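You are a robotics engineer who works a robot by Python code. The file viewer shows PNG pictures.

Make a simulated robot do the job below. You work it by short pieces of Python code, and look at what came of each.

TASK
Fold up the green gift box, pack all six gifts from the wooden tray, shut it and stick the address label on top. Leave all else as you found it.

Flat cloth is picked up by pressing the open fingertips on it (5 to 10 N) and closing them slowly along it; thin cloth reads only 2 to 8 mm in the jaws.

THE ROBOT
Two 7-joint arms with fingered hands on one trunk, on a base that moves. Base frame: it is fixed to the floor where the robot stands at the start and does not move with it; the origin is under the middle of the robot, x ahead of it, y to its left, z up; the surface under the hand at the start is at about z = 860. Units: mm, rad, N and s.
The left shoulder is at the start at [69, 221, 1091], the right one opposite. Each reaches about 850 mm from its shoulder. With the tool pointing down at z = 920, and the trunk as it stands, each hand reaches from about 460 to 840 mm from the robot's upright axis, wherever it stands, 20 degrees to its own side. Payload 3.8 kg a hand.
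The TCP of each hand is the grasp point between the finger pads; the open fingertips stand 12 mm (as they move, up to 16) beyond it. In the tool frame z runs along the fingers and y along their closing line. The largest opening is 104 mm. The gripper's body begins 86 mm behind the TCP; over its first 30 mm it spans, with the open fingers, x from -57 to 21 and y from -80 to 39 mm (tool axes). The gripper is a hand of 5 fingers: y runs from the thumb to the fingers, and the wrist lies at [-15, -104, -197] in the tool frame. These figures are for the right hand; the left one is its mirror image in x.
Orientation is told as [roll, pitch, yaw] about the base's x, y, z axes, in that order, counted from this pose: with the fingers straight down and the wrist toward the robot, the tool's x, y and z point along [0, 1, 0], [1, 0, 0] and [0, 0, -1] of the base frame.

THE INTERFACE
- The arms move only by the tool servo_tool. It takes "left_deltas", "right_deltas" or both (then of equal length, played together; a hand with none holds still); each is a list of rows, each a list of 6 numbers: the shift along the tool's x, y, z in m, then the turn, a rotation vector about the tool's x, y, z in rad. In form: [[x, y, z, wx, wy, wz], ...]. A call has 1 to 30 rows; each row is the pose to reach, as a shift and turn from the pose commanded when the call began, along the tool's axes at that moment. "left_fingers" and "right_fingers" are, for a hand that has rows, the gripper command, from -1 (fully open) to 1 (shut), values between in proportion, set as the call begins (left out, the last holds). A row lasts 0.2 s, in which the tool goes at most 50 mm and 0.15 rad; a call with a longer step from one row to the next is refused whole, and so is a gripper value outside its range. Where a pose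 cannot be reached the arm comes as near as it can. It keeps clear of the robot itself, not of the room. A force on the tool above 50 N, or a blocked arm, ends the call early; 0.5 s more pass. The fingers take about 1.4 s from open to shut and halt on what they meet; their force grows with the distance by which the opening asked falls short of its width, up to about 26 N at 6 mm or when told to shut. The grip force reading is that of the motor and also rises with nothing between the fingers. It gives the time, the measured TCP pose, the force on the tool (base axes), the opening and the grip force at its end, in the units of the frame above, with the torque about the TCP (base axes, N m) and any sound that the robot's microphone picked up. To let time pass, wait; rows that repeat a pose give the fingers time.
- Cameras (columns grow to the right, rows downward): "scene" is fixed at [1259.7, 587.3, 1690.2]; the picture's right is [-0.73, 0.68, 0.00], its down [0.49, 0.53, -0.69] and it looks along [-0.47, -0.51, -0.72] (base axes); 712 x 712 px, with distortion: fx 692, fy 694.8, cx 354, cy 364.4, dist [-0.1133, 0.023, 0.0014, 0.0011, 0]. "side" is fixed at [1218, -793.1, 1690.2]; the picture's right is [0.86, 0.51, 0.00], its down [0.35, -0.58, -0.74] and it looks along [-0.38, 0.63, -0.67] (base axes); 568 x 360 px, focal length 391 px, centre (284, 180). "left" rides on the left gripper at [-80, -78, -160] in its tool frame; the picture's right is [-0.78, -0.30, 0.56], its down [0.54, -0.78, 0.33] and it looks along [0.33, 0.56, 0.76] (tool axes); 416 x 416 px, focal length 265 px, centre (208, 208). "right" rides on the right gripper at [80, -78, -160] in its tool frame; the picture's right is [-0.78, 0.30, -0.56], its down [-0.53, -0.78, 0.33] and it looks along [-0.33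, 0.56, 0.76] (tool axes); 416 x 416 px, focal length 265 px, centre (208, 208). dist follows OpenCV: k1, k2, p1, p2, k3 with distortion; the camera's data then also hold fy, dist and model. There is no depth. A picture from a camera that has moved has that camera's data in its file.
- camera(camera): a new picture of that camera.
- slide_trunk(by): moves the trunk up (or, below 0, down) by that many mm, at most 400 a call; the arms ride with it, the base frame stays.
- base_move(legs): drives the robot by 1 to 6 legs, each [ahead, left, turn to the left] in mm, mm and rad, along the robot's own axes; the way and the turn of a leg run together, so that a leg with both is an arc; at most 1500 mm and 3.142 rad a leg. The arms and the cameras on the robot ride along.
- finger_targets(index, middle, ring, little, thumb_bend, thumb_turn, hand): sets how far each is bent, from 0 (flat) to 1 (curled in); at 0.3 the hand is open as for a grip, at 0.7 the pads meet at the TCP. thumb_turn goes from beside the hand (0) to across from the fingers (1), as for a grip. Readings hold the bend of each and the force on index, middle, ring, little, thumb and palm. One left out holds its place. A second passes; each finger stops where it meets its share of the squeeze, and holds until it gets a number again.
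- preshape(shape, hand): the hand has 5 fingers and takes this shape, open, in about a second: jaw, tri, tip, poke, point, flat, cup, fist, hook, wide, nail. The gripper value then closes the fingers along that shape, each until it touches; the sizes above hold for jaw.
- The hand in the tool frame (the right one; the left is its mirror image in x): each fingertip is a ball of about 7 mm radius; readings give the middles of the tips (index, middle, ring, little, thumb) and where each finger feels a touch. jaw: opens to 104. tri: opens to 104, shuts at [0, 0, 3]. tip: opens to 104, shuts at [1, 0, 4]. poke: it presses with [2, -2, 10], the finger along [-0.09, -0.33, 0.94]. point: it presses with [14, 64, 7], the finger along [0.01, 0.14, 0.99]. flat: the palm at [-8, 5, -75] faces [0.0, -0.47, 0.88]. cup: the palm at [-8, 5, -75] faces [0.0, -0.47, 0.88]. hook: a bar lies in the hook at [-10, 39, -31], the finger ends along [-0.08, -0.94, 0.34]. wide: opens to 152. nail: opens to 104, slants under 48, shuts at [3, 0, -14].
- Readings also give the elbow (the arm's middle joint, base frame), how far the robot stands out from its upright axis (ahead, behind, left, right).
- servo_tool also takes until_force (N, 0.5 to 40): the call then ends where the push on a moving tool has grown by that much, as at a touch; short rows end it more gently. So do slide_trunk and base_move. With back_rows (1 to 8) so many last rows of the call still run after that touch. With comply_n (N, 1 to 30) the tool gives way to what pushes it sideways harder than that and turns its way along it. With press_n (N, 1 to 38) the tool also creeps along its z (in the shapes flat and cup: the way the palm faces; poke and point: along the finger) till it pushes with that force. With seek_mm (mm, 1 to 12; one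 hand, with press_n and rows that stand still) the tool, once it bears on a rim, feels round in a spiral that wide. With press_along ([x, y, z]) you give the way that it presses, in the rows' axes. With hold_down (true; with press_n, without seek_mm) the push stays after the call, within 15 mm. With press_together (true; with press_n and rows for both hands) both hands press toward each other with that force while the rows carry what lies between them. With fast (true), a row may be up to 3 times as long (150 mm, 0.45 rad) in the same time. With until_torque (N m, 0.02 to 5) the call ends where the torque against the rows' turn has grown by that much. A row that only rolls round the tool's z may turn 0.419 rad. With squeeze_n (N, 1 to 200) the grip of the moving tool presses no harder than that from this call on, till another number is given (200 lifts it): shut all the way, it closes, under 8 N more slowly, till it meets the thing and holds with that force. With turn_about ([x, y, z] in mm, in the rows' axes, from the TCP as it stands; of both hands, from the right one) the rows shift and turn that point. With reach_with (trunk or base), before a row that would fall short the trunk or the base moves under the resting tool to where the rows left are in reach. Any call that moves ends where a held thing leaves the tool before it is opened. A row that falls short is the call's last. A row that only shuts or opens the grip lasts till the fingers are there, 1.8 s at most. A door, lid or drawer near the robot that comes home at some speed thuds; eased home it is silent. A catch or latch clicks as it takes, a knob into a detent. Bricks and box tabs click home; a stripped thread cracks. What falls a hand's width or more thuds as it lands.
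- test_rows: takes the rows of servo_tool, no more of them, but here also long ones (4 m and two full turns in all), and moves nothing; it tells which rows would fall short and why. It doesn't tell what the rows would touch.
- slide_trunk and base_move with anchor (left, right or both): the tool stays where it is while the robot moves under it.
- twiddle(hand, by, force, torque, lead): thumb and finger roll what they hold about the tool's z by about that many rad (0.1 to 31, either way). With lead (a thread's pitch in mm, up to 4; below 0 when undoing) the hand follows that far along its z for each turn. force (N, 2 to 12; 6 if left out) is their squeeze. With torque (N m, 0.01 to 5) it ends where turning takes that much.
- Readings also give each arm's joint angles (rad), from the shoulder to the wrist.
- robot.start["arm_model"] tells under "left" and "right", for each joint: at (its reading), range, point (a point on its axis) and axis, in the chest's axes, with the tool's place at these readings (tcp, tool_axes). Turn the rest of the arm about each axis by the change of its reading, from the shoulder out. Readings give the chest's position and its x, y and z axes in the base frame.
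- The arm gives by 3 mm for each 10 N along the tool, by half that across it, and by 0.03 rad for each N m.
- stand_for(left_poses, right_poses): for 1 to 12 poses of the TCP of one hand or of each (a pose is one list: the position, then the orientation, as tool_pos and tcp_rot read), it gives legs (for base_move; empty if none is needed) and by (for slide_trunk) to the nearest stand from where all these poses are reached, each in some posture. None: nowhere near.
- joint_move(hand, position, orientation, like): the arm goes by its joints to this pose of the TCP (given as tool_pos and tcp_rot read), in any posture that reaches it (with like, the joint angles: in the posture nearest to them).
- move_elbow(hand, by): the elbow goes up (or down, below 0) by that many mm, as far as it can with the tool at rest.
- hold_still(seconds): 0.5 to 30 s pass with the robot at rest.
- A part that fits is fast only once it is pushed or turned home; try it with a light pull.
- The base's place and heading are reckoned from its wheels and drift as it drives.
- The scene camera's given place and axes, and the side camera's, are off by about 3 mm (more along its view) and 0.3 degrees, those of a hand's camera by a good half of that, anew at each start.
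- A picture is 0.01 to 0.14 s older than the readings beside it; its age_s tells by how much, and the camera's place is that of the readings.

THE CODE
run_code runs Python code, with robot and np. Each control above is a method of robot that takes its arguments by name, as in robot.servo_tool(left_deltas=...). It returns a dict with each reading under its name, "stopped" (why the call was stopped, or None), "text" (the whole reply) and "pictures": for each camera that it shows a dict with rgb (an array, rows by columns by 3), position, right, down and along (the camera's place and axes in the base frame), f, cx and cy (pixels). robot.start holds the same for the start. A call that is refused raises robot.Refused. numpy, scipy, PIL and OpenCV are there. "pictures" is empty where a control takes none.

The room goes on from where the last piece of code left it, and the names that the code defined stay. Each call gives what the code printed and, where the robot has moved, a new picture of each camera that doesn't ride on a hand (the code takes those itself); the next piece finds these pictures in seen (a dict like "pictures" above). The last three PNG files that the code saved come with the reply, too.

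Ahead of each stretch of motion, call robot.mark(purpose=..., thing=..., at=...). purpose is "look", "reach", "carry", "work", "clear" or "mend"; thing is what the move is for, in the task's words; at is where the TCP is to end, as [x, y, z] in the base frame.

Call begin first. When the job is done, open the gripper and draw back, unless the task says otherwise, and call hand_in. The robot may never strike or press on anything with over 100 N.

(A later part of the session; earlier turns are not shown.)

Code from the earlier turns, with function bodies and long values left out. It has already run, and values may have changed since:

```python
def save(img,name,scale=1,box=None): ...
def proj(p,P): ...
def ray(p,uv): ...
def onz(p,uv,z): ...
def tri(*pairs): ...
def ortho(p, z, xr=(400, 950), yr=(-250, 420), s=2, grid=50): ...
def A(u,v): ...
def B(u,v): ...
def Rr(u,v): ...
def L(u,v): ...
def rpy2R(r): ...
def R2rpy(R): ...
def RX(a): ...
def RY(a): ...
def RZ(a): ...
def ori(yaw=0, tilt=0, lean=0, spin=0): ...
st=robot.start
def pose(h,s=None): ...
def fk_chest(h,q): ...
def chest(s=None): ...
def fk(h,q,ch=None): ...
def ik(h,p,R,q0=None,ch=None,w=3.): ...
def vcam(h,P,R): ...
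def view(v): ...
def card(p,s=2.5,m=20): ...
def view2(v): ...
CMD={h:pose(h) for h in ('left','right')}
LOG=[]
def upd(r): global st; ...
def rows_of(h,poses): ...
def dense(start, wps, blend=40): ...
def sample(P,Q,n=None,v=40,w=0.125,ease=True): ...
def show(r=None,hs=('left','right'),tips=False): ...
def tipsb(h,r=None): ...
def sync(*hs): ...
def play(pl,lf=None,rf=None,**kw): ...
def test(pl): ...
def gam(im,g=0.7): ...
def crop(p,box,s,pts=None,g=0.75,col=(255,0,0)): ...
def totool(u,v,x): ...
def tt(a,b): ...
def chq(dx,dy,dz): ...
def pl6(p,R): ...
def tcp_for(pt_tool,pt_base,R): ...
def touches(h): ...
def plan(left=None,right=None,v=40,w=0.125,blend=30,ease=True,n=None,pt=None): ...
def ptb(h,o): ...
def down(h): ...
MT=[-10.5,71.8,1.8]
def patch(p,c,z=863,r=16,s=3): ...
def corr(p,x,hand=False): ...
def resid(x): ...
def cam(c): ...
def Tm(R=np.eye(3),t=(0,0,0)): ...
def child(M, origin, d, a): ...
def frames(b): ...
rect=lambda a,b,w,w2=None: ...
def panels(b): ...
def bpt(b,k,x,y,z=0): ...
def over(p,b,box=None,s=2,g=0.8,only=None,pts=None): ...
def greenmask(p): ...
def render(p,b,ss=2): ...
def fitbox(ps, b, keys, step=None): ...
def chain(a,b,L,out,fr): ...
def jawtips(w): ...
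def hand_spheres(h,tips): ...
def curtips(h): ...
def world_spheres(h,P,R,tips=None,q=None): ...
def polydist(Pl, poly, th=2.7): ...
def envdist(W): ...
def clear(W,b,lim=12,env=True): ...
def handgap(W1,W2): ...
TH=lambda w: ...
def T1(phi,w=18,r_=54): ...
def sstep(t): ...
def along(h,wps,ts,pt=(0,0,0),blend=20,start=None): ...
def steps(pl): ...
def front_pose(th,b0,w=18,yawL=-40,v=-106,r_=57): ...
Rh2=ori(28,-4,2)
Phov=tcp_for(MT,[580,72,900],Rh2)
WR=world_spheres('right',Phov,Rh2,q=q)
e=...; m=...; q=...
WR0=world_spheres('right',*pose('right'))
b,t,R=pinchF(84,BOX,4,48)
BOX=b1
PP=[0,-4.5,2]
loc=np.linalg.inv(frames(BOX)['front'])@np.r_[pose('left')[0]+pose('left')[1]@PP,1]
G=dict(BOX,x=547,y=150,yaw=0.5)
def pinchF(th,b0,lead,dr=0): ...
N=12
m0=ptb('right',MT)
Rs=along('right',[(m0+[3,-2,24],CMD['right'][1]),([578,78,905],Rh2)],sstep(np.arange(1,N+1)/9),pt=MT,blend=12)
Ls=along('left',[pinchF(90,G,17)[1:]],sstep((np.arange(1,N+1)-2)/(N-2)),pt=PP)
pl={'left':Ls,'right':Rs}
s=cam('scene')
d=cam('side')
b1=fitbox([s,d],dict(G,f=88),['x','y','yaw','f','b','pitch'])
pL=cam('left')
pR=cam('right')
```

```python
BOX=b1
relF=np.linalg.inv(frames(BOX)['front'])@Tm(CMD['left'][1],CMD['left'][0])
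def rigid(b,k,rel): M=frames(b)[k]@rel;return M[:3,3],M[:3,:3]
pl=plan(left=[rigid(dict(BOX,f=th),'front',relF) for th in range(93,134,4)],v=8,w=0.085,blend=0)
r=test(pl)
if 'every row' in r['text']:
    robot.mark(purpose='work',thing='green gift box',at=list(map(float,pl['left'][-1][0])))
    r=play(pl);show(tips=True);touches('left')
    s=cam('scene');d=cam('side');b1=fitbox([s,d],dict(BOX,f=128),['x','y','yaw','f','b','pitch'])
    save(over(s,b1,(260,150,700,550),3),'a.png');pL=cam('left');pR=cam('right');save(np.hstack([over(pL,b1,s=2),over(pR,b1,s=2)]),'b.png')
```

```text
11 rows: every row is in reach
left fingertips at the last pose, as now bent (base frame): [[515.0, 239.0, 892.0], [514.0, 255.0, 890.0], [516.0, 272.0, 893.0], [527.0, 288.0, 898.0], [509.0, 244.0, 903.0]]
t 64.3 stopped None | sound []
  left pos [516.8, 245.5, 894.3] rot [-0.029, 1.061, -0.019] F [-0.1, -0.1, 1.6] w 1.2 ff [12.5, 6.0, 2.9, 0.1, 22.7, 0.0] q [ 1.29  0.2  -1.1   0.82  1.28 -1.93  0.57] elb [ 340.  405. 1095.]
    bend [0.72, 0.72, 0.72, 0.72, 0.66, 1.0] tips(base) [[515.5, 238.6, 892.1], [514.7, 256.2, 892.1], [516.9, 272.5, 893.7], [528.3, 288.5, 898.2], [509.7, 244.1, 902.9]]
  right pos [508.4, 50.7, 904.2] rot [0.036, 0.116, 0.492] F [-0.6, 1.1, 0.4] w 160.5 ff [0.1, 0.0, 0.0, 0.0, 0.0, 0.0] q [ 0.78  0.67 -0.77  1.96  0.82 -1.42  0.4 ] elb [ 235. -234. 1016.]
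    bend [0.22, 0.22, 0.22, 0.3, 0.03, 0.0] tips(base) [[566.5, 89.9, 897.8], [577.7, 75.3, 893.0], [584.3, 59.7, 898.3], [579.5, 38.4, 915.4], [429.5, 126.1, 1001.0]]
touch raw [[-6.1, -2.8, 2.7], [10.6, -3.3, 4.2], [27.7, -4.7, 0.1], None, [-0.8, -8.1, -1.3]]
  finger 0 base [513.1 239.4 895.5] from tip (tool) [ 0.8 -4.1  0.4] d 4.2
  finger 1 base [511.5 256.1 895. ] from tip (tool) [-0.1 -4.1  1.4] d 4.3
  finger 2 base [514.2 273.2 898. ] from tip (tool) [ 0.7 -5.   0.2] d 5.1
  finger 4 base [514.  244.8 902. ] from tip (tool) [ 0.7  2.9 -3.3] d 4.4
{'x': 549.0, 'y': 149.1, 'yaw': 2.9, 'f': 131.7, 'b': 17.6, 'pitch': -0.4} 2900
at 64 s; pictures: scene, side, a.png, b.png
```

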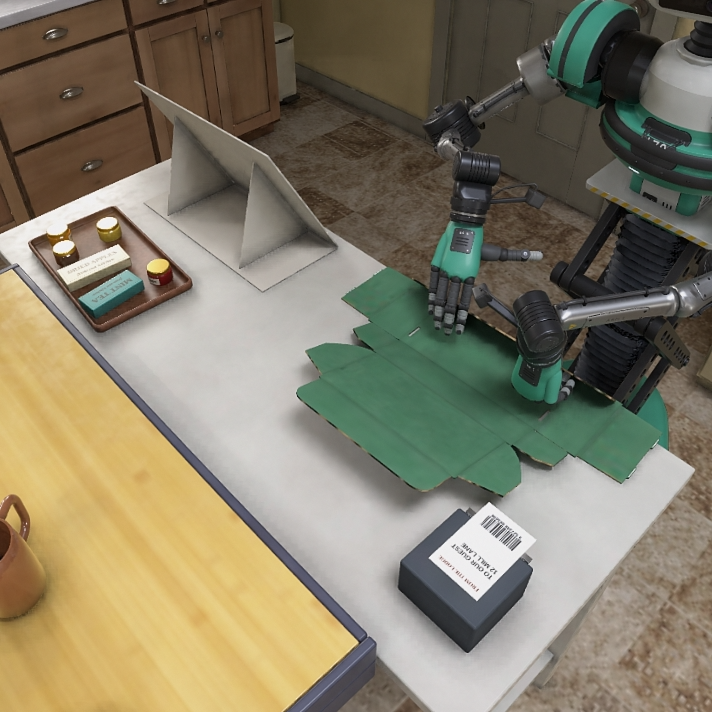

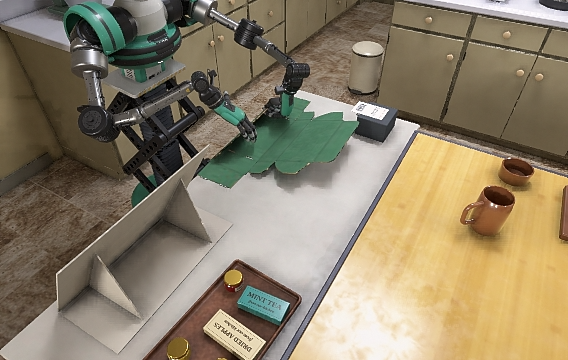

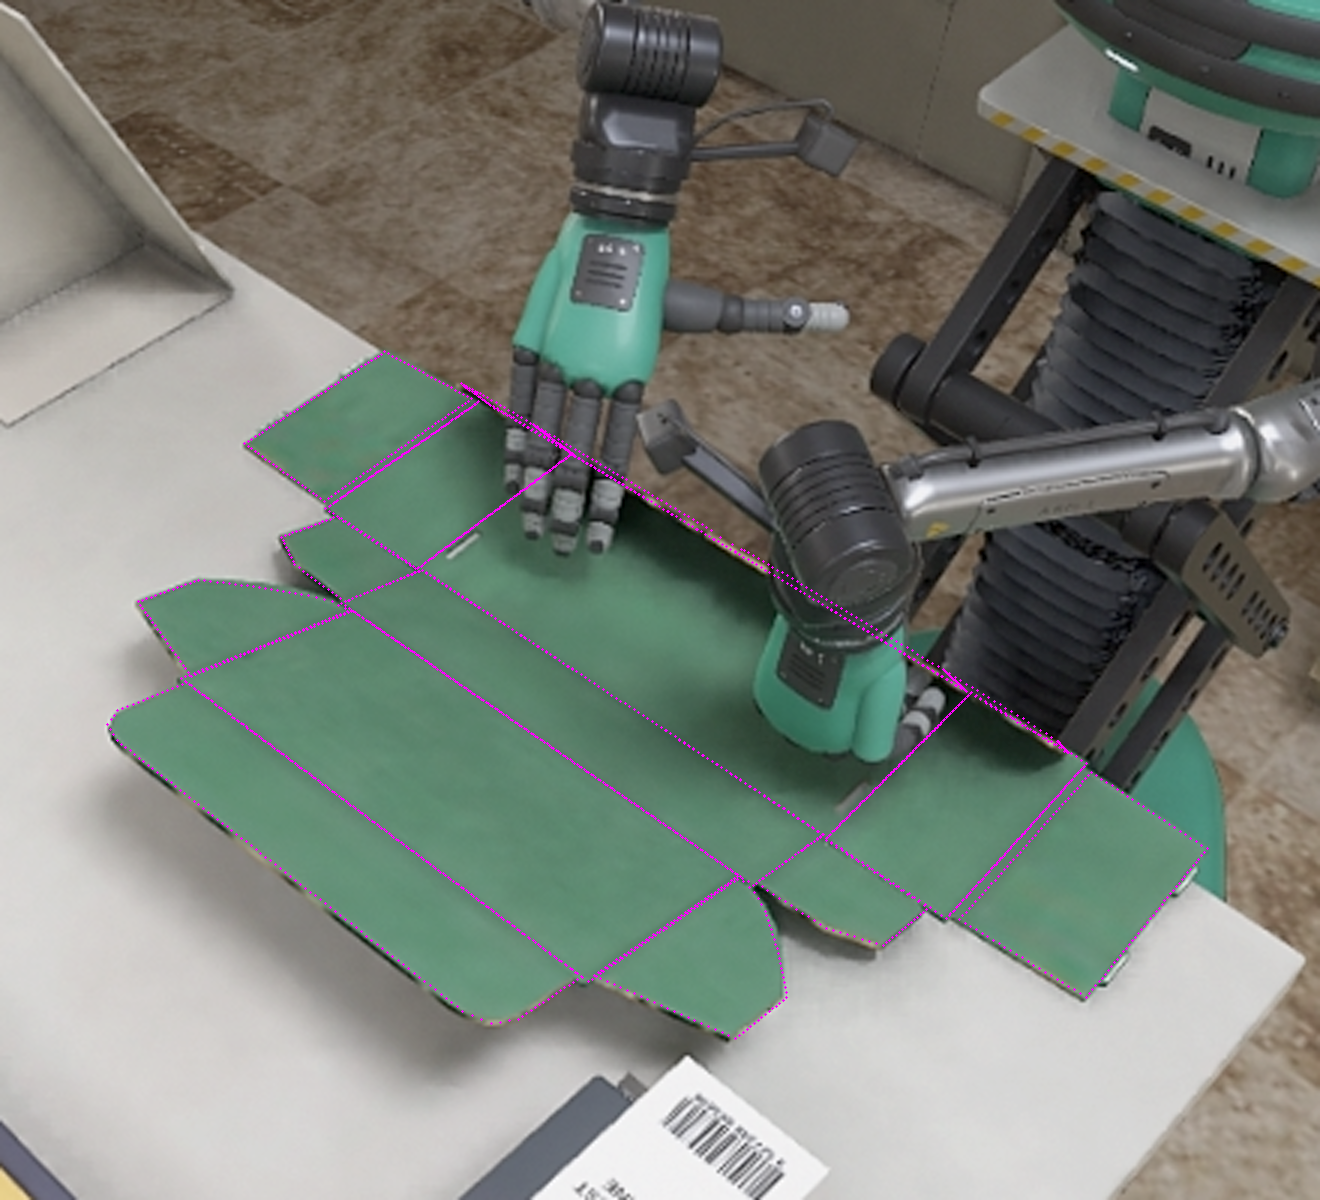

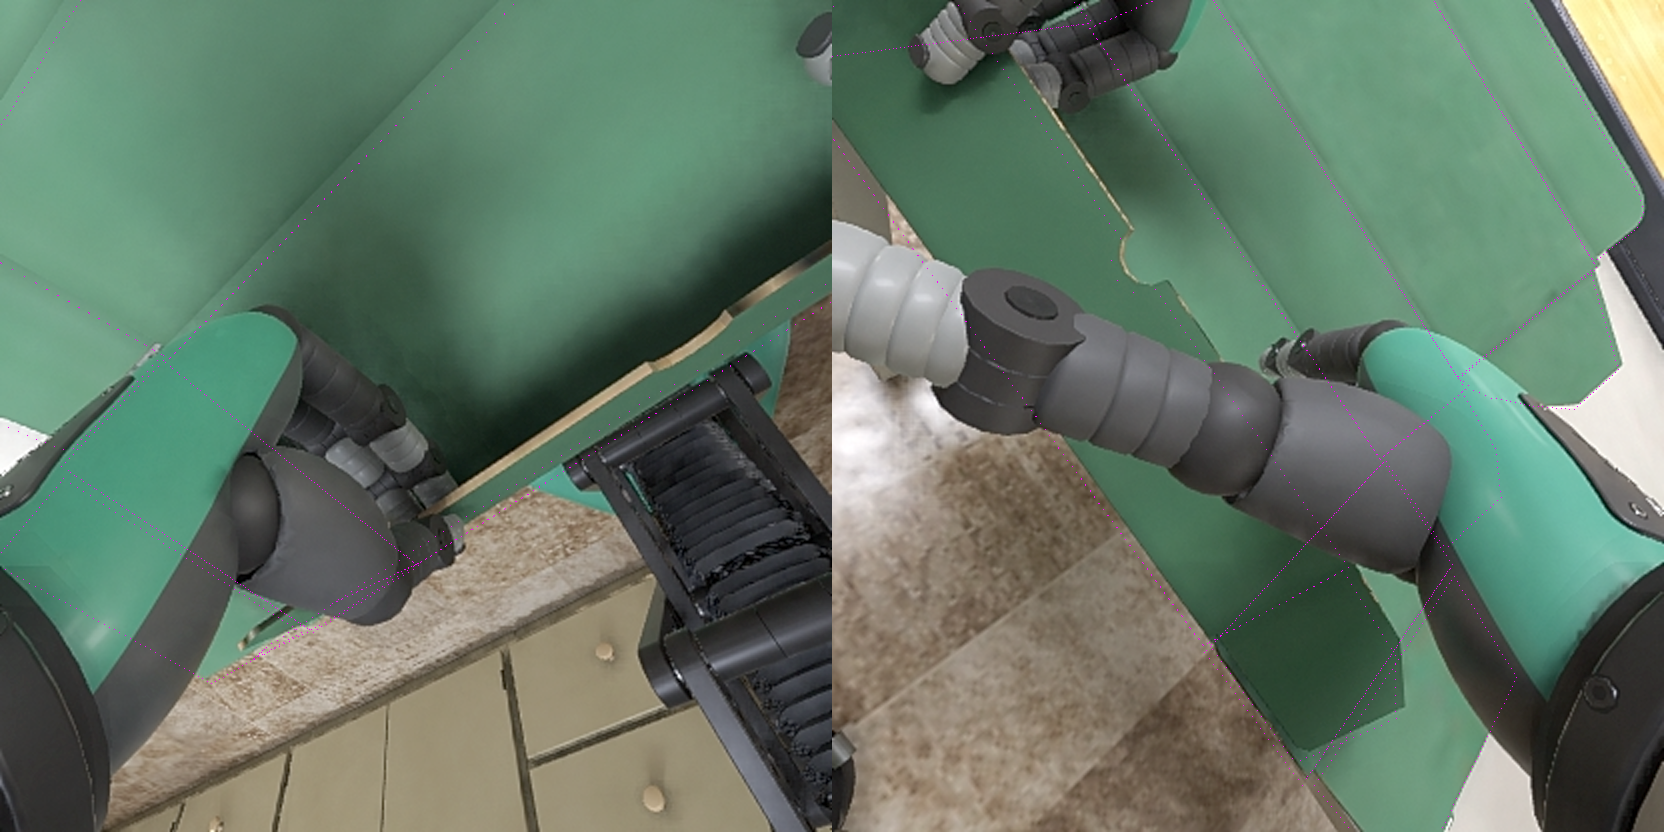

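```python
def moment(r,b):
    P=np.array(r['left_tool_pos']);F=np.array(r['left_ft_force']);T=np.array(r['left_ft_torque'])*1000;H=bpt(b,'front',0,-97)
    return (T+np.cross(P-H,F))[1].round(),T[1]
print(moment(LOG[-1],b1),moment(LOG[-2],BOX))
B2=dict(b1,pitch=0);N=12;ts=sstep(np.arange(1,N+1)/N)
loc2=np.linalg.inv(frames(B2)['front'])@np.r_[ptb('left',PP),1];print(loc2)
Ls=[]
for t in ts:
    b=dict(B2,f=131.7+(94-131.7)*t,yaw=2.9-2.4*t,x=549-2.5*t);R=ori(-1+1.5*t,-61+(61-4)*t)
    Ls.append((tcp_for(PP,bpt(b,'front',loc2[0]+1.5*t,loc2[1],loc2[2]),R),R))
Rh3=ori(24,0,2)
Rs=along('right',[([558,112,886],Rh3)],sstep((np.arange(1,N+1)-5)/(N-5)),pt=MT)
pl={'left':Ls,'right':Rs};steps(pl)
print([handgap(world_spheres('right',*a),world_spheres('left',*b)) for a,b in zip(Rs,Ls)],clear(world_spheres('right',*Rs[-1]),b,15))
```

```text
(np.float64(-261.0), np.float64(-190.0)) (np.float64(-322.0), np.float64(-370.0))
[ 50.61 -99.64   0.71   1.  ]
left max step 4.3 0.123
right max step 10.4 0.029
[99, 98, 98, 99, 101, 88, 70, 53, 40, 29, 22, 19]
at 64 s; pictures: none, as the robot has not moved
```

```python
r=play(pl);show(tips=True);touches('left')
s=cam('scene');d=cam('side');b1=fitbox([s,d],dict(b),['x','y','yaw','f','b'])
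print(moment(r,b1))
```

```text
t 67.1 stopped None | sound []
  left pos [488.5, 246.3, 914.3] rot [-0.006, 0.071, 0.003] F [-0.3, 0.8, 0.1] w 0.9 ff [14.8, 4.3, 2.0, 0.0, 21.1, 0.0] q [ 1.15  0.8  -1.25  2.11  0.7  -1.5   1.23] elb [ 266.  562. 1085.]
    bend [0.72, 0.72, 0.72, 0.72, 0.66, 1.0] tips(base) [[490.3, 239.5, 912.4], [488.9, 255.8, 912.7], [487.0, 273.1, 915.5], [491.0, 289.3, 926.4], [478.9, 244.6, 912.8]]
  right pos [487.7, 93.8, 889.0] rot [0.037, -0.003, 0.424] F [0.3, -0.2, -0.1] w 160.5 ff [0.1, 0.1, 0.1, 0.0, 0.0, 0.0] q [ 0.68  0.64 -0.83  2.08  0.58 -1.35  0.59] elb [ 214. -228.  995.]
    bend [0.22, 0.22, 0.22, 0.3, 0.03, 0.0] tips(base) [[548.6, 129.1, 891.0], [559.2, 114.0, 886.5], [564.3, 97.7, 891.6], [556.3, 75.9, 906.8], [403.8, 169.9, 982.4]]
touch raw [[-6.8, -2.0, 3.0], [8.5, -4.0, 3.9], [26.0, -6.0, -0.2], None, [-0.4, -5.7, 1.2]]
  finger 0 base [486.3 239.5 911.5] from tip (tool) [ 0.  -3.9  1.2] d 4.1
  finger 1 base [484.2 254.8 910.6] from tip (tool) [-1.  -4.5  2.4] d 5.2
  finger 2 base [482.4 272.3 914.8] from tip (tool) [-0.8 -4.5  1.1] d 4.7
  finger 4 base [482.7 245.9 913.5] from tip (tool) [ 1.3  3.8 -1. ] d 4.1
{'x': 566.3, 'y': 156.8, 'yaw': 6.5, 'f': 67.2, 'b': 17.6} 3745
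(np.float64(-56.0), np.float64(-40.0))
at 67 s; pictures: scene, side
```

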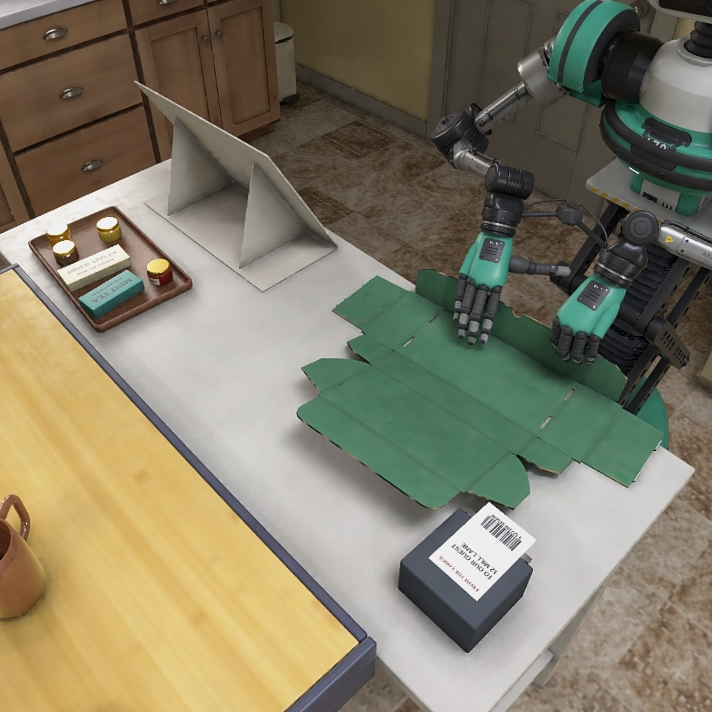

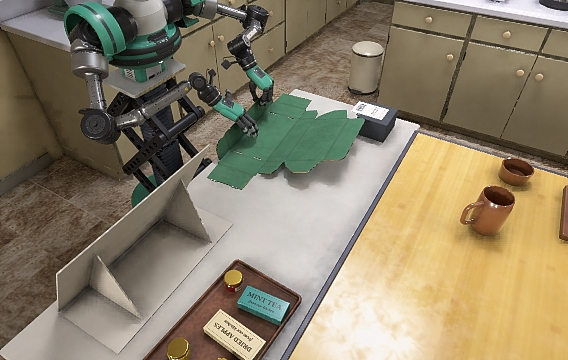

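```python
BOX=b1
G=dict(BOX,x=552,y=152,yaw=1.0)
def flatF(th,b0,r_=54,v=-96):
    b=dict(b0,f=th);w=46
    R=ori(np.interp(th,[67,110],[-8,-38]),np.interp(th,[67,110,150,176],[0,2,10,22]))
    return b,bpt(b,'front',r_,v,-9.5),R
for yawR,tiltR,xt,yt in [(38,-15,575,150),(45,-12,577,155),(38,-12,578,140)]:
    Rh=ori(yawR,tiltR,3);Ph=tcp_for(MT,[xt,yt,870.5],Rh);q,e,_,m=ik('right',Ph,Rh);WR=world_spheres('right',Ph,Rh,q=q);gs=[];cs=[]
    for th in (67,90,110,130,150,176):
        b,t,R=flatF(th,G);P=tcp_for(TH(46),t,R);q,e2,_,m2=ik('left',P,R);WL=world_spheres('left',P,R,jawtips(46),q);gs.append(handgap(WR,WL))
        cs.append(' '.join(x for x in clear(WR,b,9,False).split() if 'front' in x))
        if xt==575:print('   ',th,P.round(),round(e2),round(m2,2),clear(WL,b,8))
    print('R',yawR,tiltR,round(e),round(m,2),cs,'gaps',gs)
```

```text
67 [482. 242. 912.] 0 0.3 thumb-front:-1
    90 [500. 234. 921.] 0 0.37 thumb-front:0
    110 [515. 228. 921.] 0 0.48 thumb-front:0
    130 [532. 228. 917.] 0 0.51 thumb-front:0
    150 [546. 229. 907.] 0 0.54 thumb-front:0
    176 [556. 231. 891.] 0 0.53 thumb-front:0 thumb-base:6
R 38 -15 0 0.45 ['', '', '', '', 'idx-front:7', 'idx-front:5'] gaps [16, 28, 22, 24, 29, 34]
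R 45 -12 0 0.52 ['', '', '', '', 'idx-front:7', 'idx-front:6'] gaps [23, 37, 23, 26, 28, 32]
R 38 -12 0 0.51 ['', '', '', '', '', ''] gaps [21, 37, 34, 37, 40, 44]
at 67 s; pictures: none, as the robot has not moved
```

```python
P,R=pose('left');loc=np.linalg.inv(frames(BOX)['front'])@np.r_[P+R@PP,1];print(loc)
tgt=bpt(G,'front',*loc[:3])+[-1,0,0];off=ptb('left',PP)-(P+R@PP);print(tgt,off)
Rh=ori(38,-12,3);N=7;ts=sstep(np.arange(1,N+1)/N)
pl={'left':along('left',[(tgt+off,ori(-7,-2))],ts,pt=PP),'right':along('right',[([578,143,877],Rh)],ts,pt=MT)};steps(pl)
robot.mark(purpose='work',thing='green gift box',at=[556,231,891])
r=play(pl)
P,R=CMD['right'];r=play({'right':[(P+[0,0,-3],R)]+[(P+[0,0,-5],R)]*3},press_n=18,press_along=down('right'));show(tips=True);touches('right')
s=cam('scene');d=cam('side');BOX=fitbox([s,d],G,['x','y','yaw','f'])
```

```text
[ 46.63 -98.23  17.14   1.  ]
[477.52 248.96 912.62] [-3.39  1.9   2.31]
left max step 1.4 0.029
right max step 7.1 0.07
t 70.2 stopped None | sound []
  left pos [483.3, 248.1, 912.4] rot [0.001, 0.035, -0.12] F [2.0, 0.6, -4.0] w 0.8 ff [16.2, 4.9, 1.4, 0.0, 21.1, 0.1] q [ 1.14  0.86 -1.25  2.16  0.68 -1.4   1.13] elb [ 253.  575. 1086.]
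    bend [0.71, 0.72, 0.72, 0.72, 0.66, 1.0] tips(base) [[485.3, 241.8, 910.5], [484.9, 258.2, 909.7], [484.5, 275.7, 913.7], [490.7, 290.4, 924.9], [473.4, 248.4, 909.4]]
  right pos [516.8, 109.8, 884.8] rot [0.047, 0.168, 0.678] F [-4.8, -2.3, 15.0] w 160.5 ff [0.0, 15.4, 0.1, 0.1, 0.1, 0.0] q [ 0.87  0.49 -0.86  1.76  0.84 -1.42  0.24] elb [ 263. -186. 1011.]
    bend [0.22, 0.23, 0.22, 0.3, 0.03, 0.0] tips(base) [[566.3, 158.8, 874.9], [579.5, 145.8, 870.2], [589.4, 132.4, 874.9], [589.4, 111.0, 892.5], [430.0, 172.1, 985.5]]
touch raw [None, [-15.0, 75.5, 7.5], None, None, None]
  finger 1 base [582.9 144.2 864.1] from tip (tool) [-3.6  2.7  5.6] d 7.2
{'x': 555.1, 'y': 155.1, 'yaw': 2.7, 'f': 85.7} 3287
at 70 s; pictures: scene, side
```

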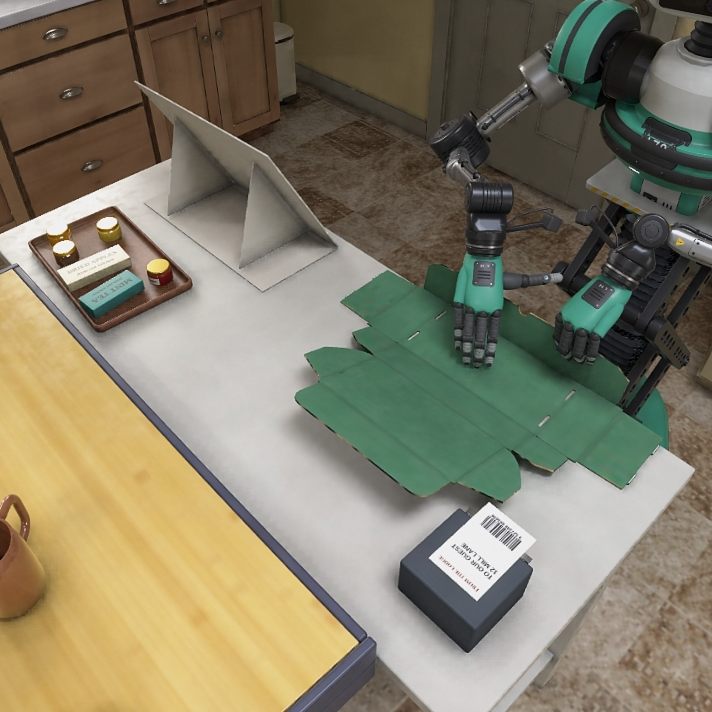

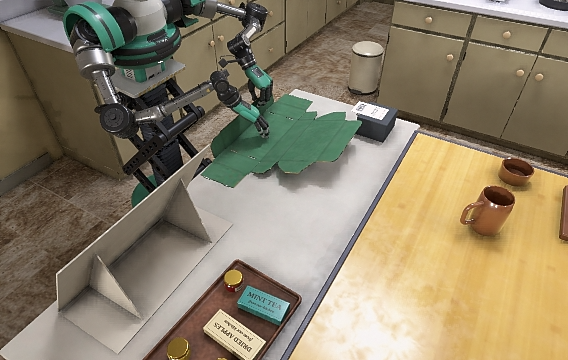

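```python
HIST=[]
def snap():
    global s,d,pL,pR
    s=cam('scene');d=cam('side');pL=cam('left');pR=cam('right');HIST.append((st['t'],s,d,pL,pR))
snap()
b1=fitbox([s,d,pL,pR],BOX,['x','y','yaw','f','b','pitch'])
P,R=pose('left');print(np.linalg.inv(frames(b1)['front'])@np.r_[P+R@PP,1],moment(st,b1))
save(over(s,b1,(260,200,700,550),3),'a.png');save(np.hstack([over(pL,b1,s=2),over(pR,b1,s=2)]),'b.png');save(over(d,b1,(170,70,390,210),6),'c.png')
```

```text
{'x': 559.5, 'y': 155.6, 'yaw': 2.6, 'f': 81.6, 'b': 18.9, 'pitch': 0.1} 22396
[ 47.82 -96.62  -0.03   1.  ] (np.float64(-51.0), np.float64(-140.0))
at 70 s; pictures: a.png, b.png, c.png
```

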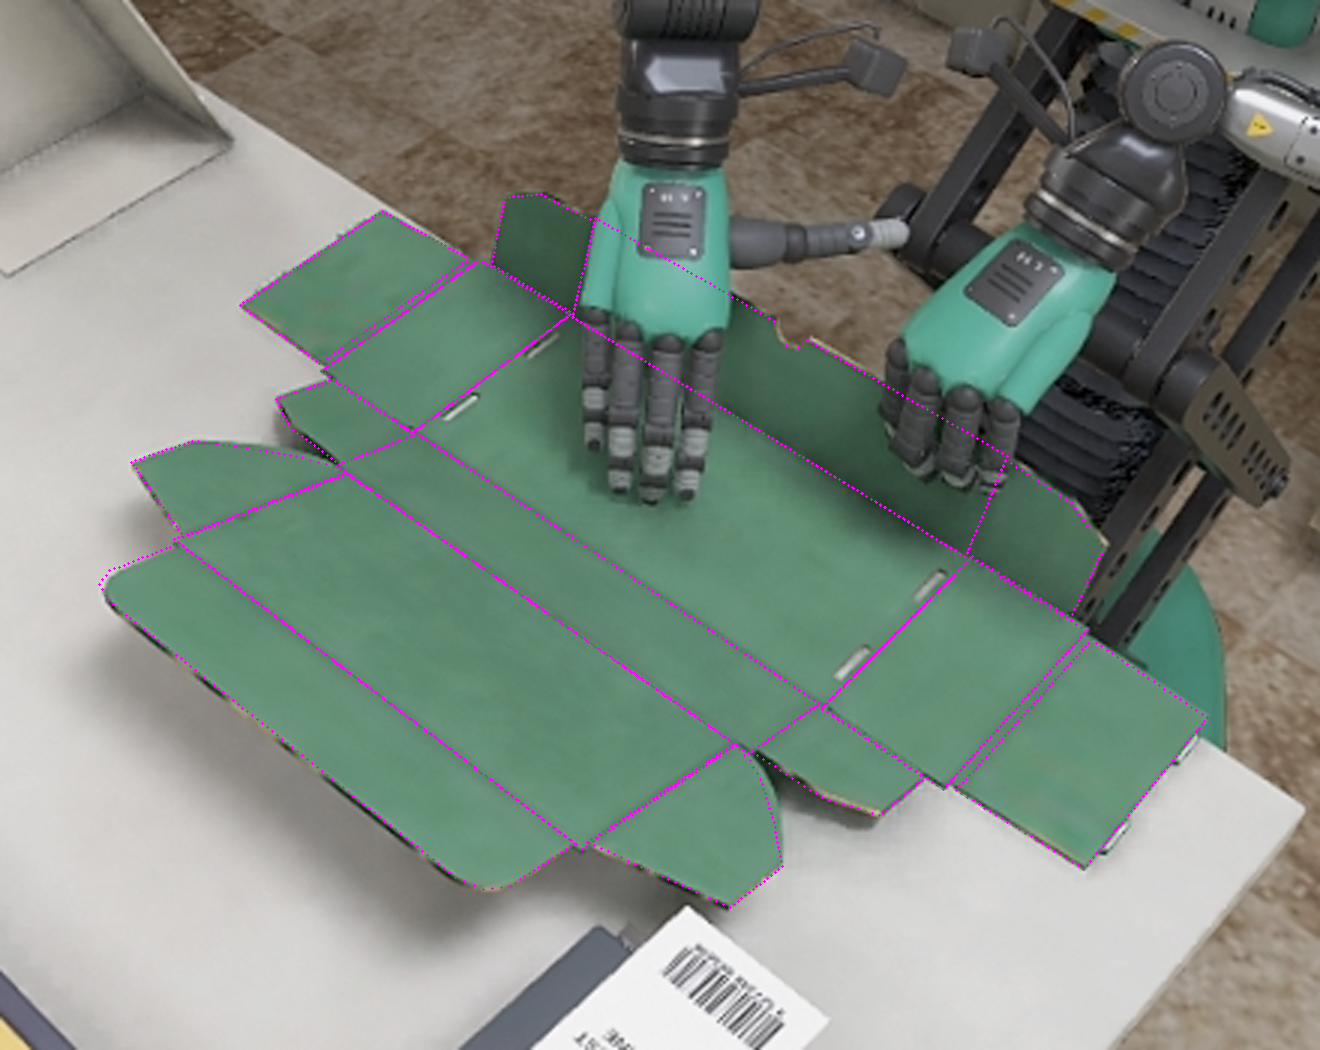

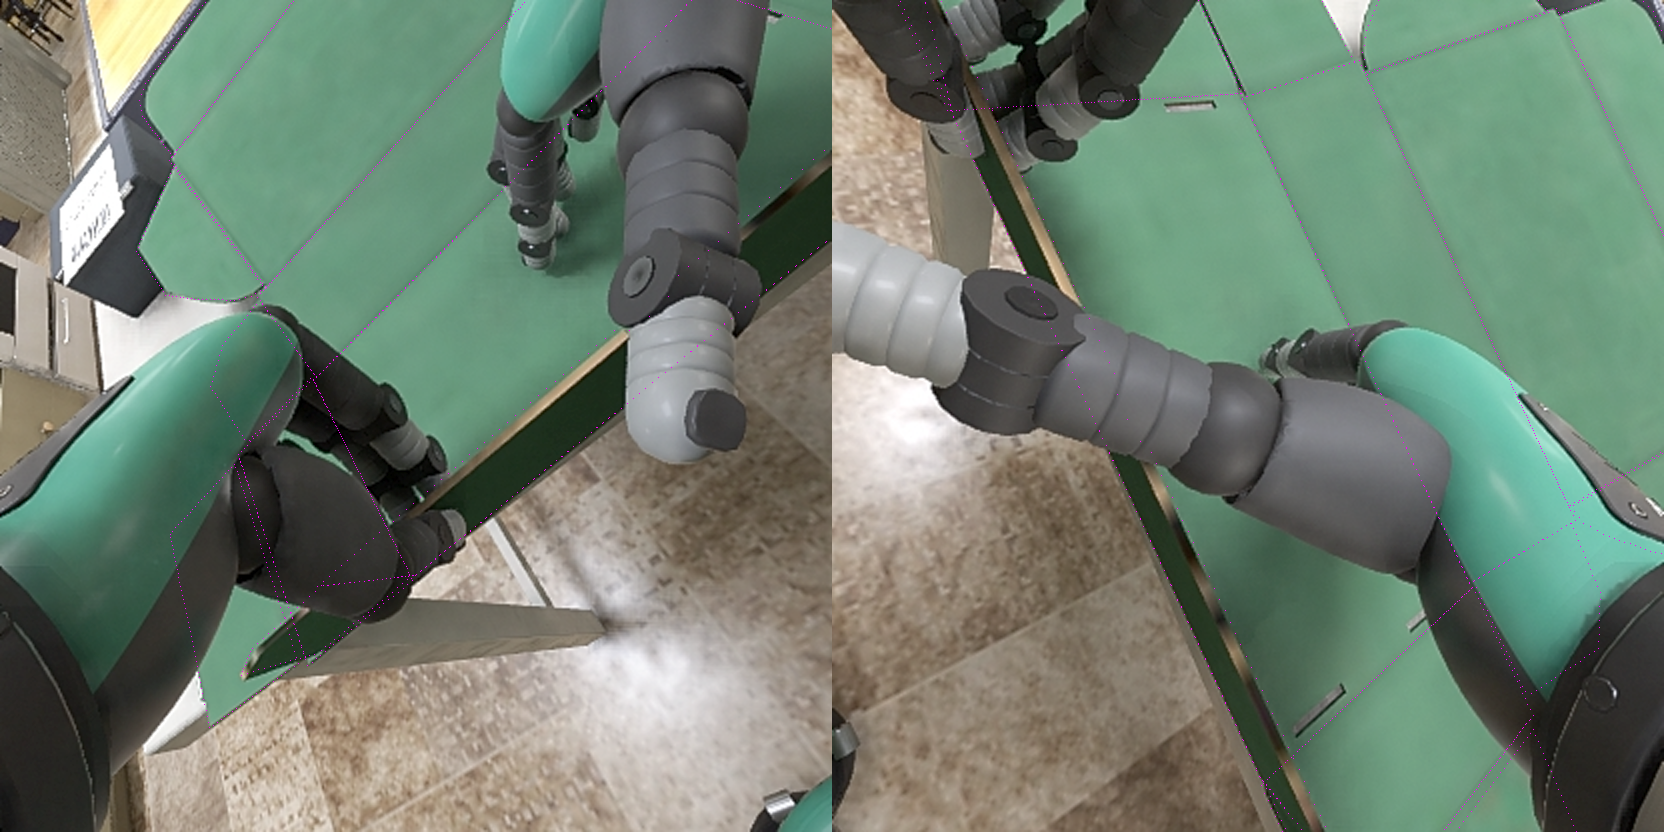

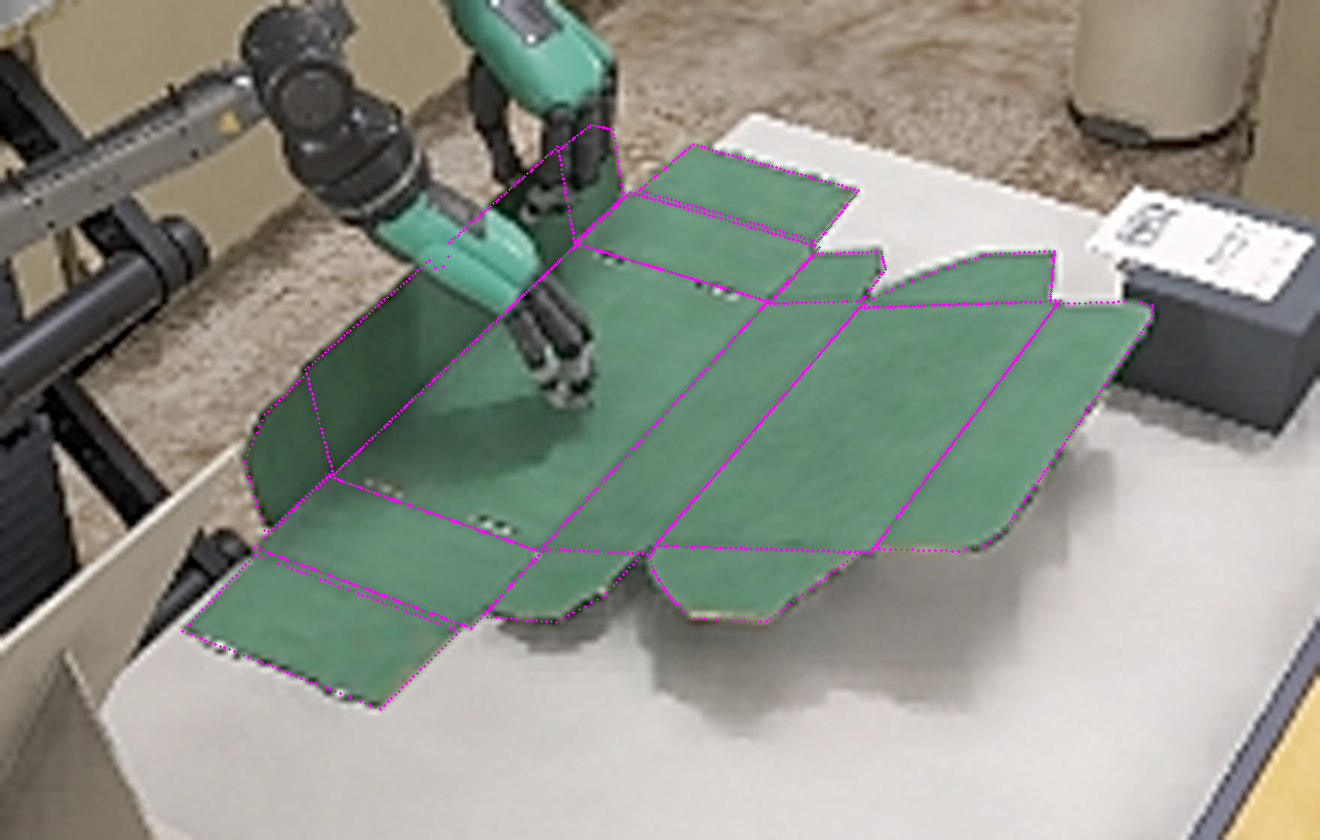

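```python
BOX=b1;sync('left')
b,t,R=flatF(66,BOX)
pl=plan(left=[(t,R)],pt={'left':TH(46)},n=4);steps(pl)
r=play(pl,lf=0.11);show(hs=['left'],tips=True);touches('left')
snap();b1=fitbox([s,d,pL,pR],dict(BOX,f=75),['x','y','yaw','f'])
save(np.hstack([over(pL,b1,s=2),over(pR,b1,s=2)]),'b.png')
```

```text
left max step 2.2 0.015
t 71.5 stopped None | sound []
  left pos [484.2, 243.6, 912.6] rot [-0.003, 0.001, -0.136] F [0.3, -0.1, 0.3] w 43.6 ff [0.1, 0.1, 0.0, 0.0, 0.0, 0.0] q [ 1.13  0.86 -1.26  2.17  0.65 -1.38  1.13] elb [ 254.  577. 1088.]
    bend [0.54, 0.53, 0.54, 0.55, 0.55, 1.0] tips(base) [[511.3, 233.5, 908.4], [515.0, 250.3, 908.0], [516.9, 267.1, 912.0], [519.2, 282.7, 924.2], [450.2, 248.4, 910.8]]
touch raw [[-6.9, -0.8, 2.2], [9.2, -3.7, 5.4], [25.5, -8.9, 0.1], None, [-0.9, -6.3, 0.7]]
  finger 0 base [482.5 236.9 910.4] from tip (tool) [ -0.6 -29.   -2. ] d 29.1
  finger 1 base [481.8 253.2 907.2] from tip (tool) [ -1.6 -33.3   0.9] d 33.4
  finger 2 base [478.8 270.1 912.4] from tip (tool) [ -2.2 -38.1  -0.4] d 38.2
  finger 4 base [477.8 243.6 911.9] from tip (tool) [-1.1 28.  -1.1] d 28.0
{'x': 559.1, 'y': 156.4, 'yaw': 2.5, 'f': 71.9} 20651
at 72 s; pictures: scene, side, b.png
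```

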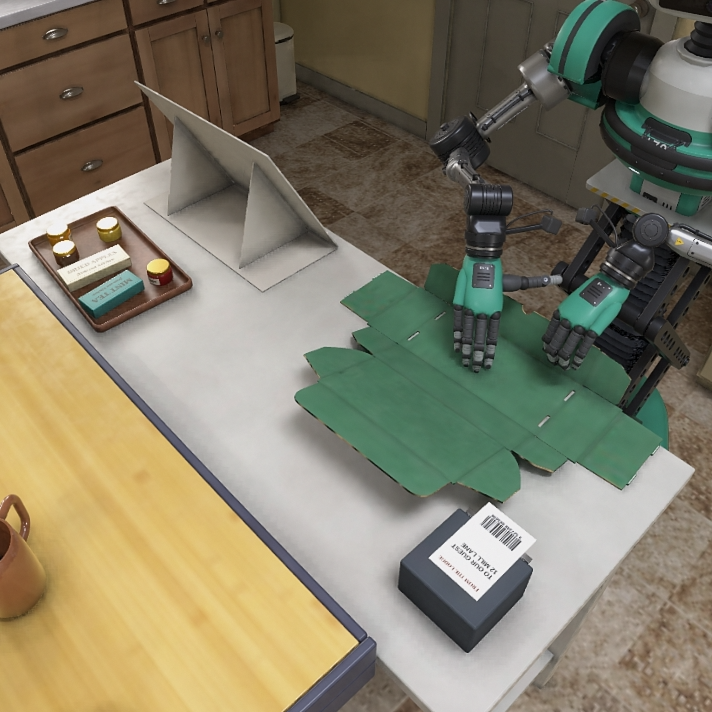

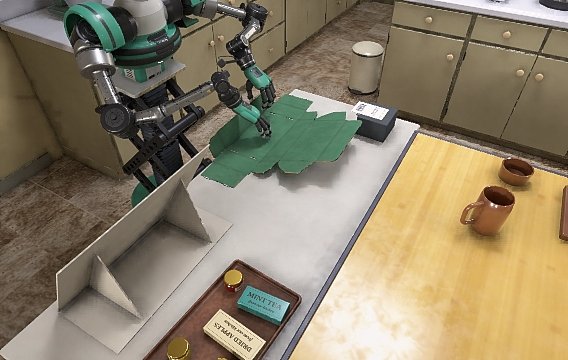

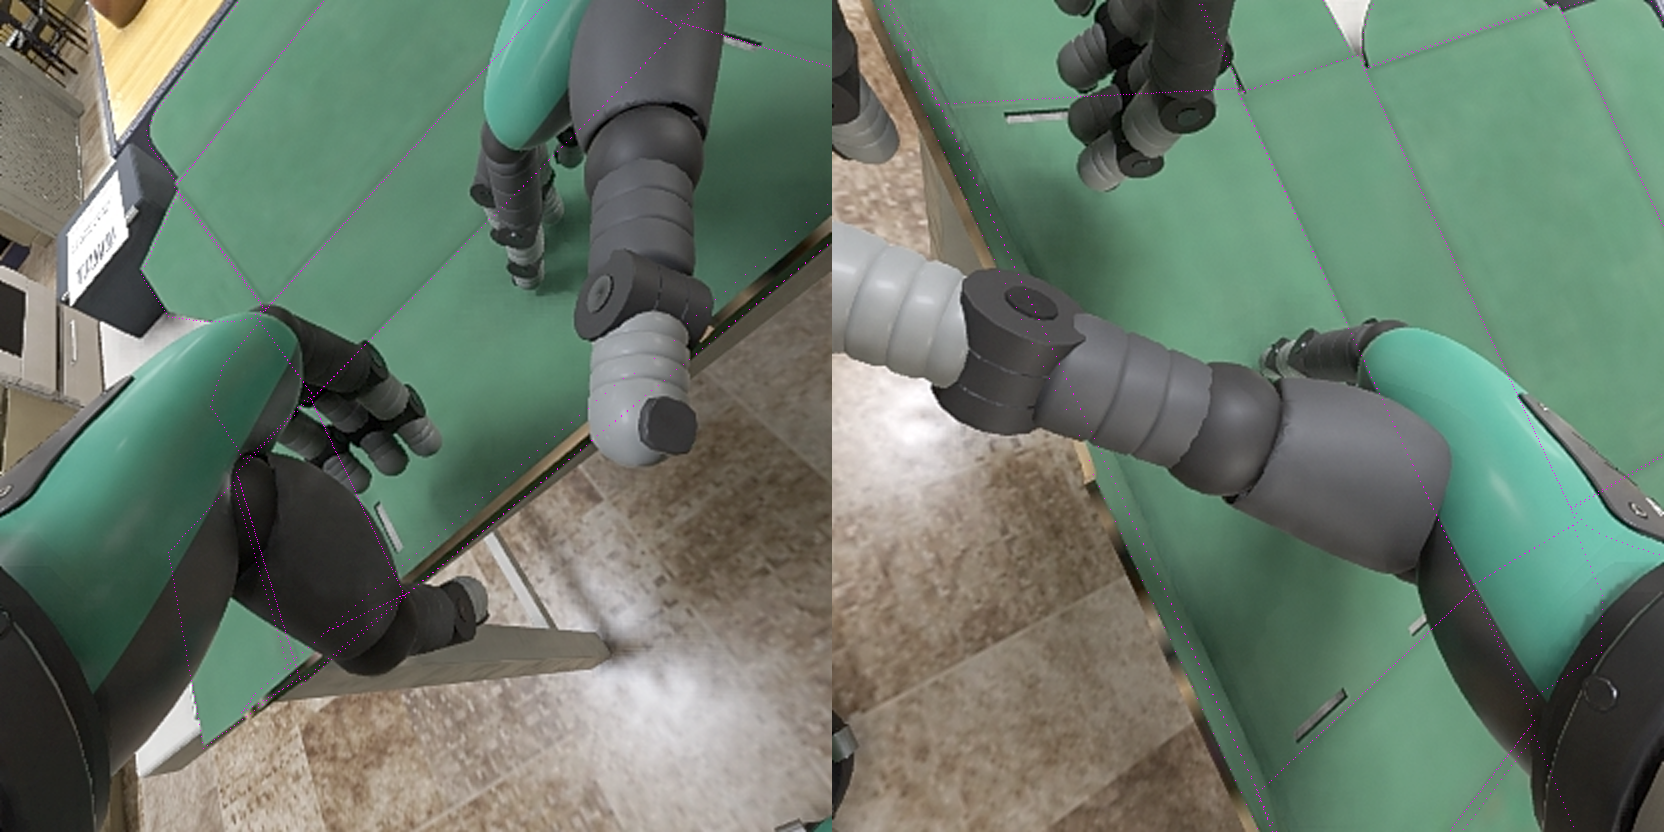

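```python
BOX=b1
pl=plan(left=[flatF(p,BOX)[1:] for p in range(74,163,4)],pt={'left':TH(44)},v=9,w=0.09,blend=0);steps(pl)
r=play(pl);show(tips=True);touches('left')
snap();b1=fitbox([s,d,pL,pR],dict(BOX,f=158),['x','y','yaw','f'])
print(moment(st,b1),np.linalg.inv(frames(b1)['front'])@np.r_[tipsb('left')[4],1])
save(np.hstack([over(pL,b1,s=2),over(pR,b1,s=2)]),'b.png')
```

```text
left max step 8.7 0.087
t 74.6 stopped None | sound []
  left pos [547.8, 234.2, 914.1] rot [-0.004, -0.254, -0.66] F [-12.6, 3.9, 21.6] w 48.7 ff [0.1, 0.0, 0.1, 0.0, 24.2, 0.1] q [ 1.06  0.94 -1.2   1.96  0.86 -0.73  0.45] elb [ 230.  593. 1085.]
    bend [0.53, 0.52, 0.52, 0.52, 0.51, 0.99] tips(base) [[568.0, 210.7, 917.0], [578.3, 223.9, 917.9], [588.1, 238.0, 922.0], [596.5, 250.1, 933.7], [521.7, 254.1, 902.4]]
  right pos [516.9, 110.9, 882.3] rot [0.046, 0.172, 0.674] F [3.2, 1.3, 8.3] w 160.5 ff [0.0, 8.8, 0.1, 0.0, 0.1, 0.0] q [ 0.87  0.48 -0.87  1.74  0.84 -1.41  0.24] elb [ 264. -184. 1011.]
    bend [0.22, 0.18, 0.22, 0.3, 0.03, 0.0] tips(base) [[566.6, 159.7, 872.1], [585.2, 149.7, 869.5], [589.6, 133.2, 872.2], [589.6, 111.8, 889.9], [430.6, 173.9, 983.0]]
touch raw [None, None, None, None, [3.3, -37.9, 11.7]]
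  finger 4 base [523.1 257.5 893.2] from tip (tool) [ 3.6 -3.2  8.6] d 9.9
{'x': 558.7, 'y': 155.7, 'yaw': 2.5, 'f': 159.9} 17734
(np.float64(-1207.0), np.float64(790.0)) [ 47.98 -99.89 -24.19   1.  ]
at 75 s; pictures: scene, side, b.png
```

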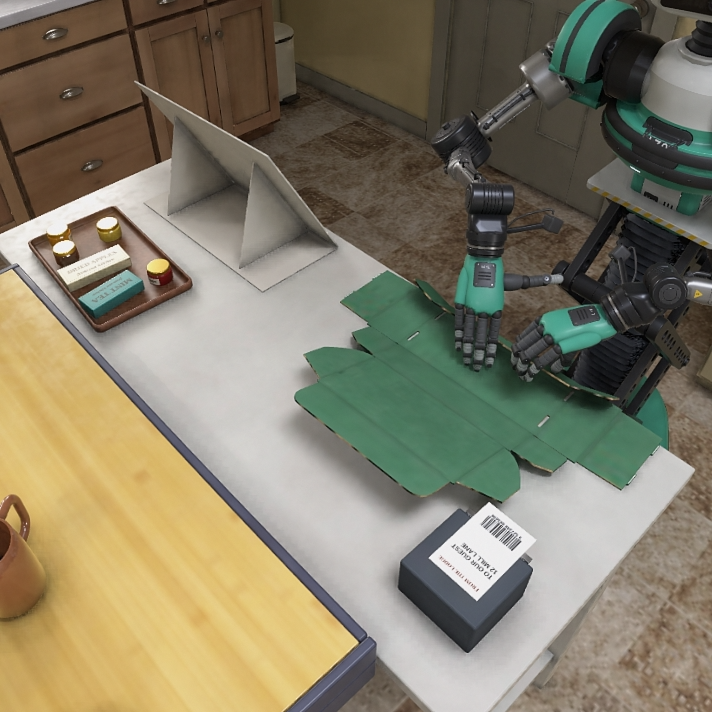

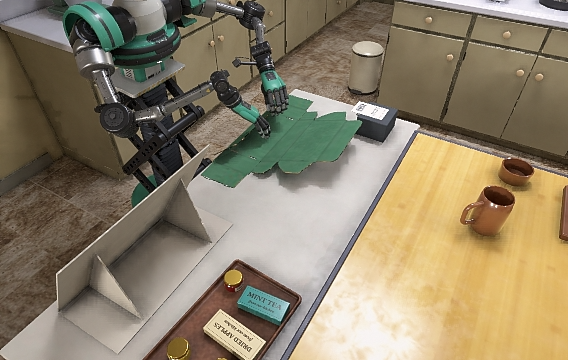

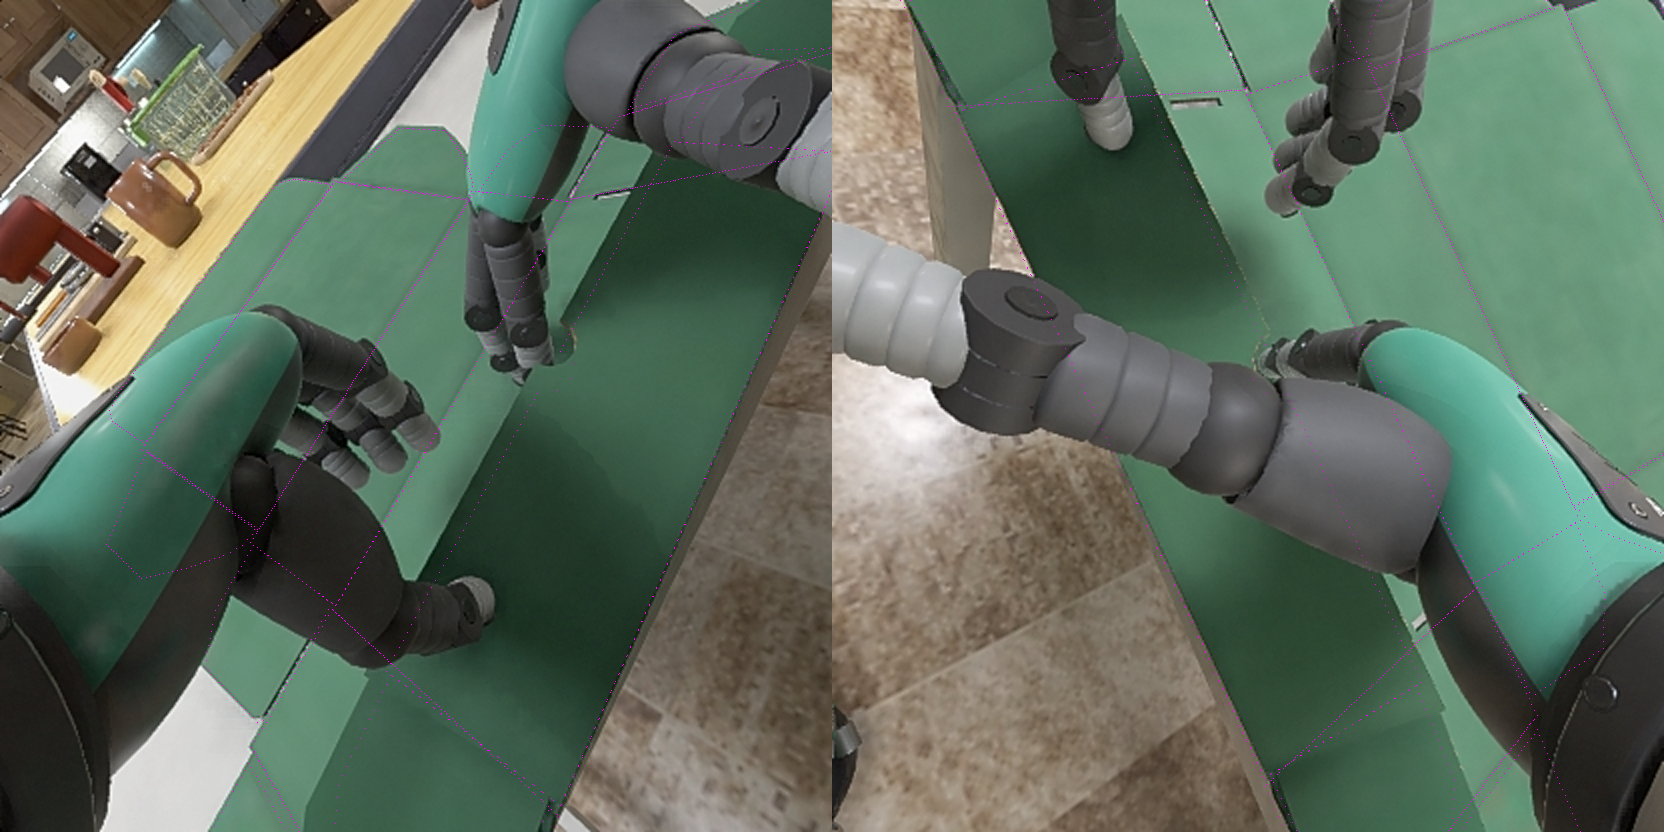

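```python
print(st['text'][-700:])
b2=dict(b1,f=145)
save(np.vstack([over(s,None,(380,260,680,450),4),over(s,b2,(380,260,680,450),4)]),'a.png');save(np.hstack([over(pL,b2,s=2),over(pR,b2,s=2)]),'b.png');save(over(d,None,(170,70,350,210),7),'c.png')
```

```text
ght_bend: [0.22, 0.18, 0.22, 0.3, 0.03, 0.0]
right_finger forces: [0.0, 8.8, 0.1, 0.0, 0.1, 0.0]
right_fingertips: [[7.2, 70.0, -1.5], [-12.3, 78.6, -1.2], [-27.8, 71.4, -3.4], [-43.8, 55.2, -19.3], [107.3, -44.9, -89.6]]
right_touch: [-, [-15.8, 84.3, 5.0], -, -, -]
right_joint angles: [0.874, 0.483, -0.867, 1.744, 0.841, -1.412, 0.237]
right_elbow: [264.3, -184.5, 1010.7]
left joints allow a turn about the tool's z of: [3.142, -2.618]
trunk travel left (down, up): [-264.0, 193.0]
robot x, y, heading: [27.2, 151.9, -0.003]
stands out: [585.0, 346.0, 514.0, 413.0]
chest position: [19.5, 151.4, 1192.1]
chest axes: [[0.9955, -0.0034, -0.0943], [0.0034, 1.0, -0.0001], [0.0943, -0.0002, 0.9955]]
at 75 s; pictures: a.png, b.png, c.png
```

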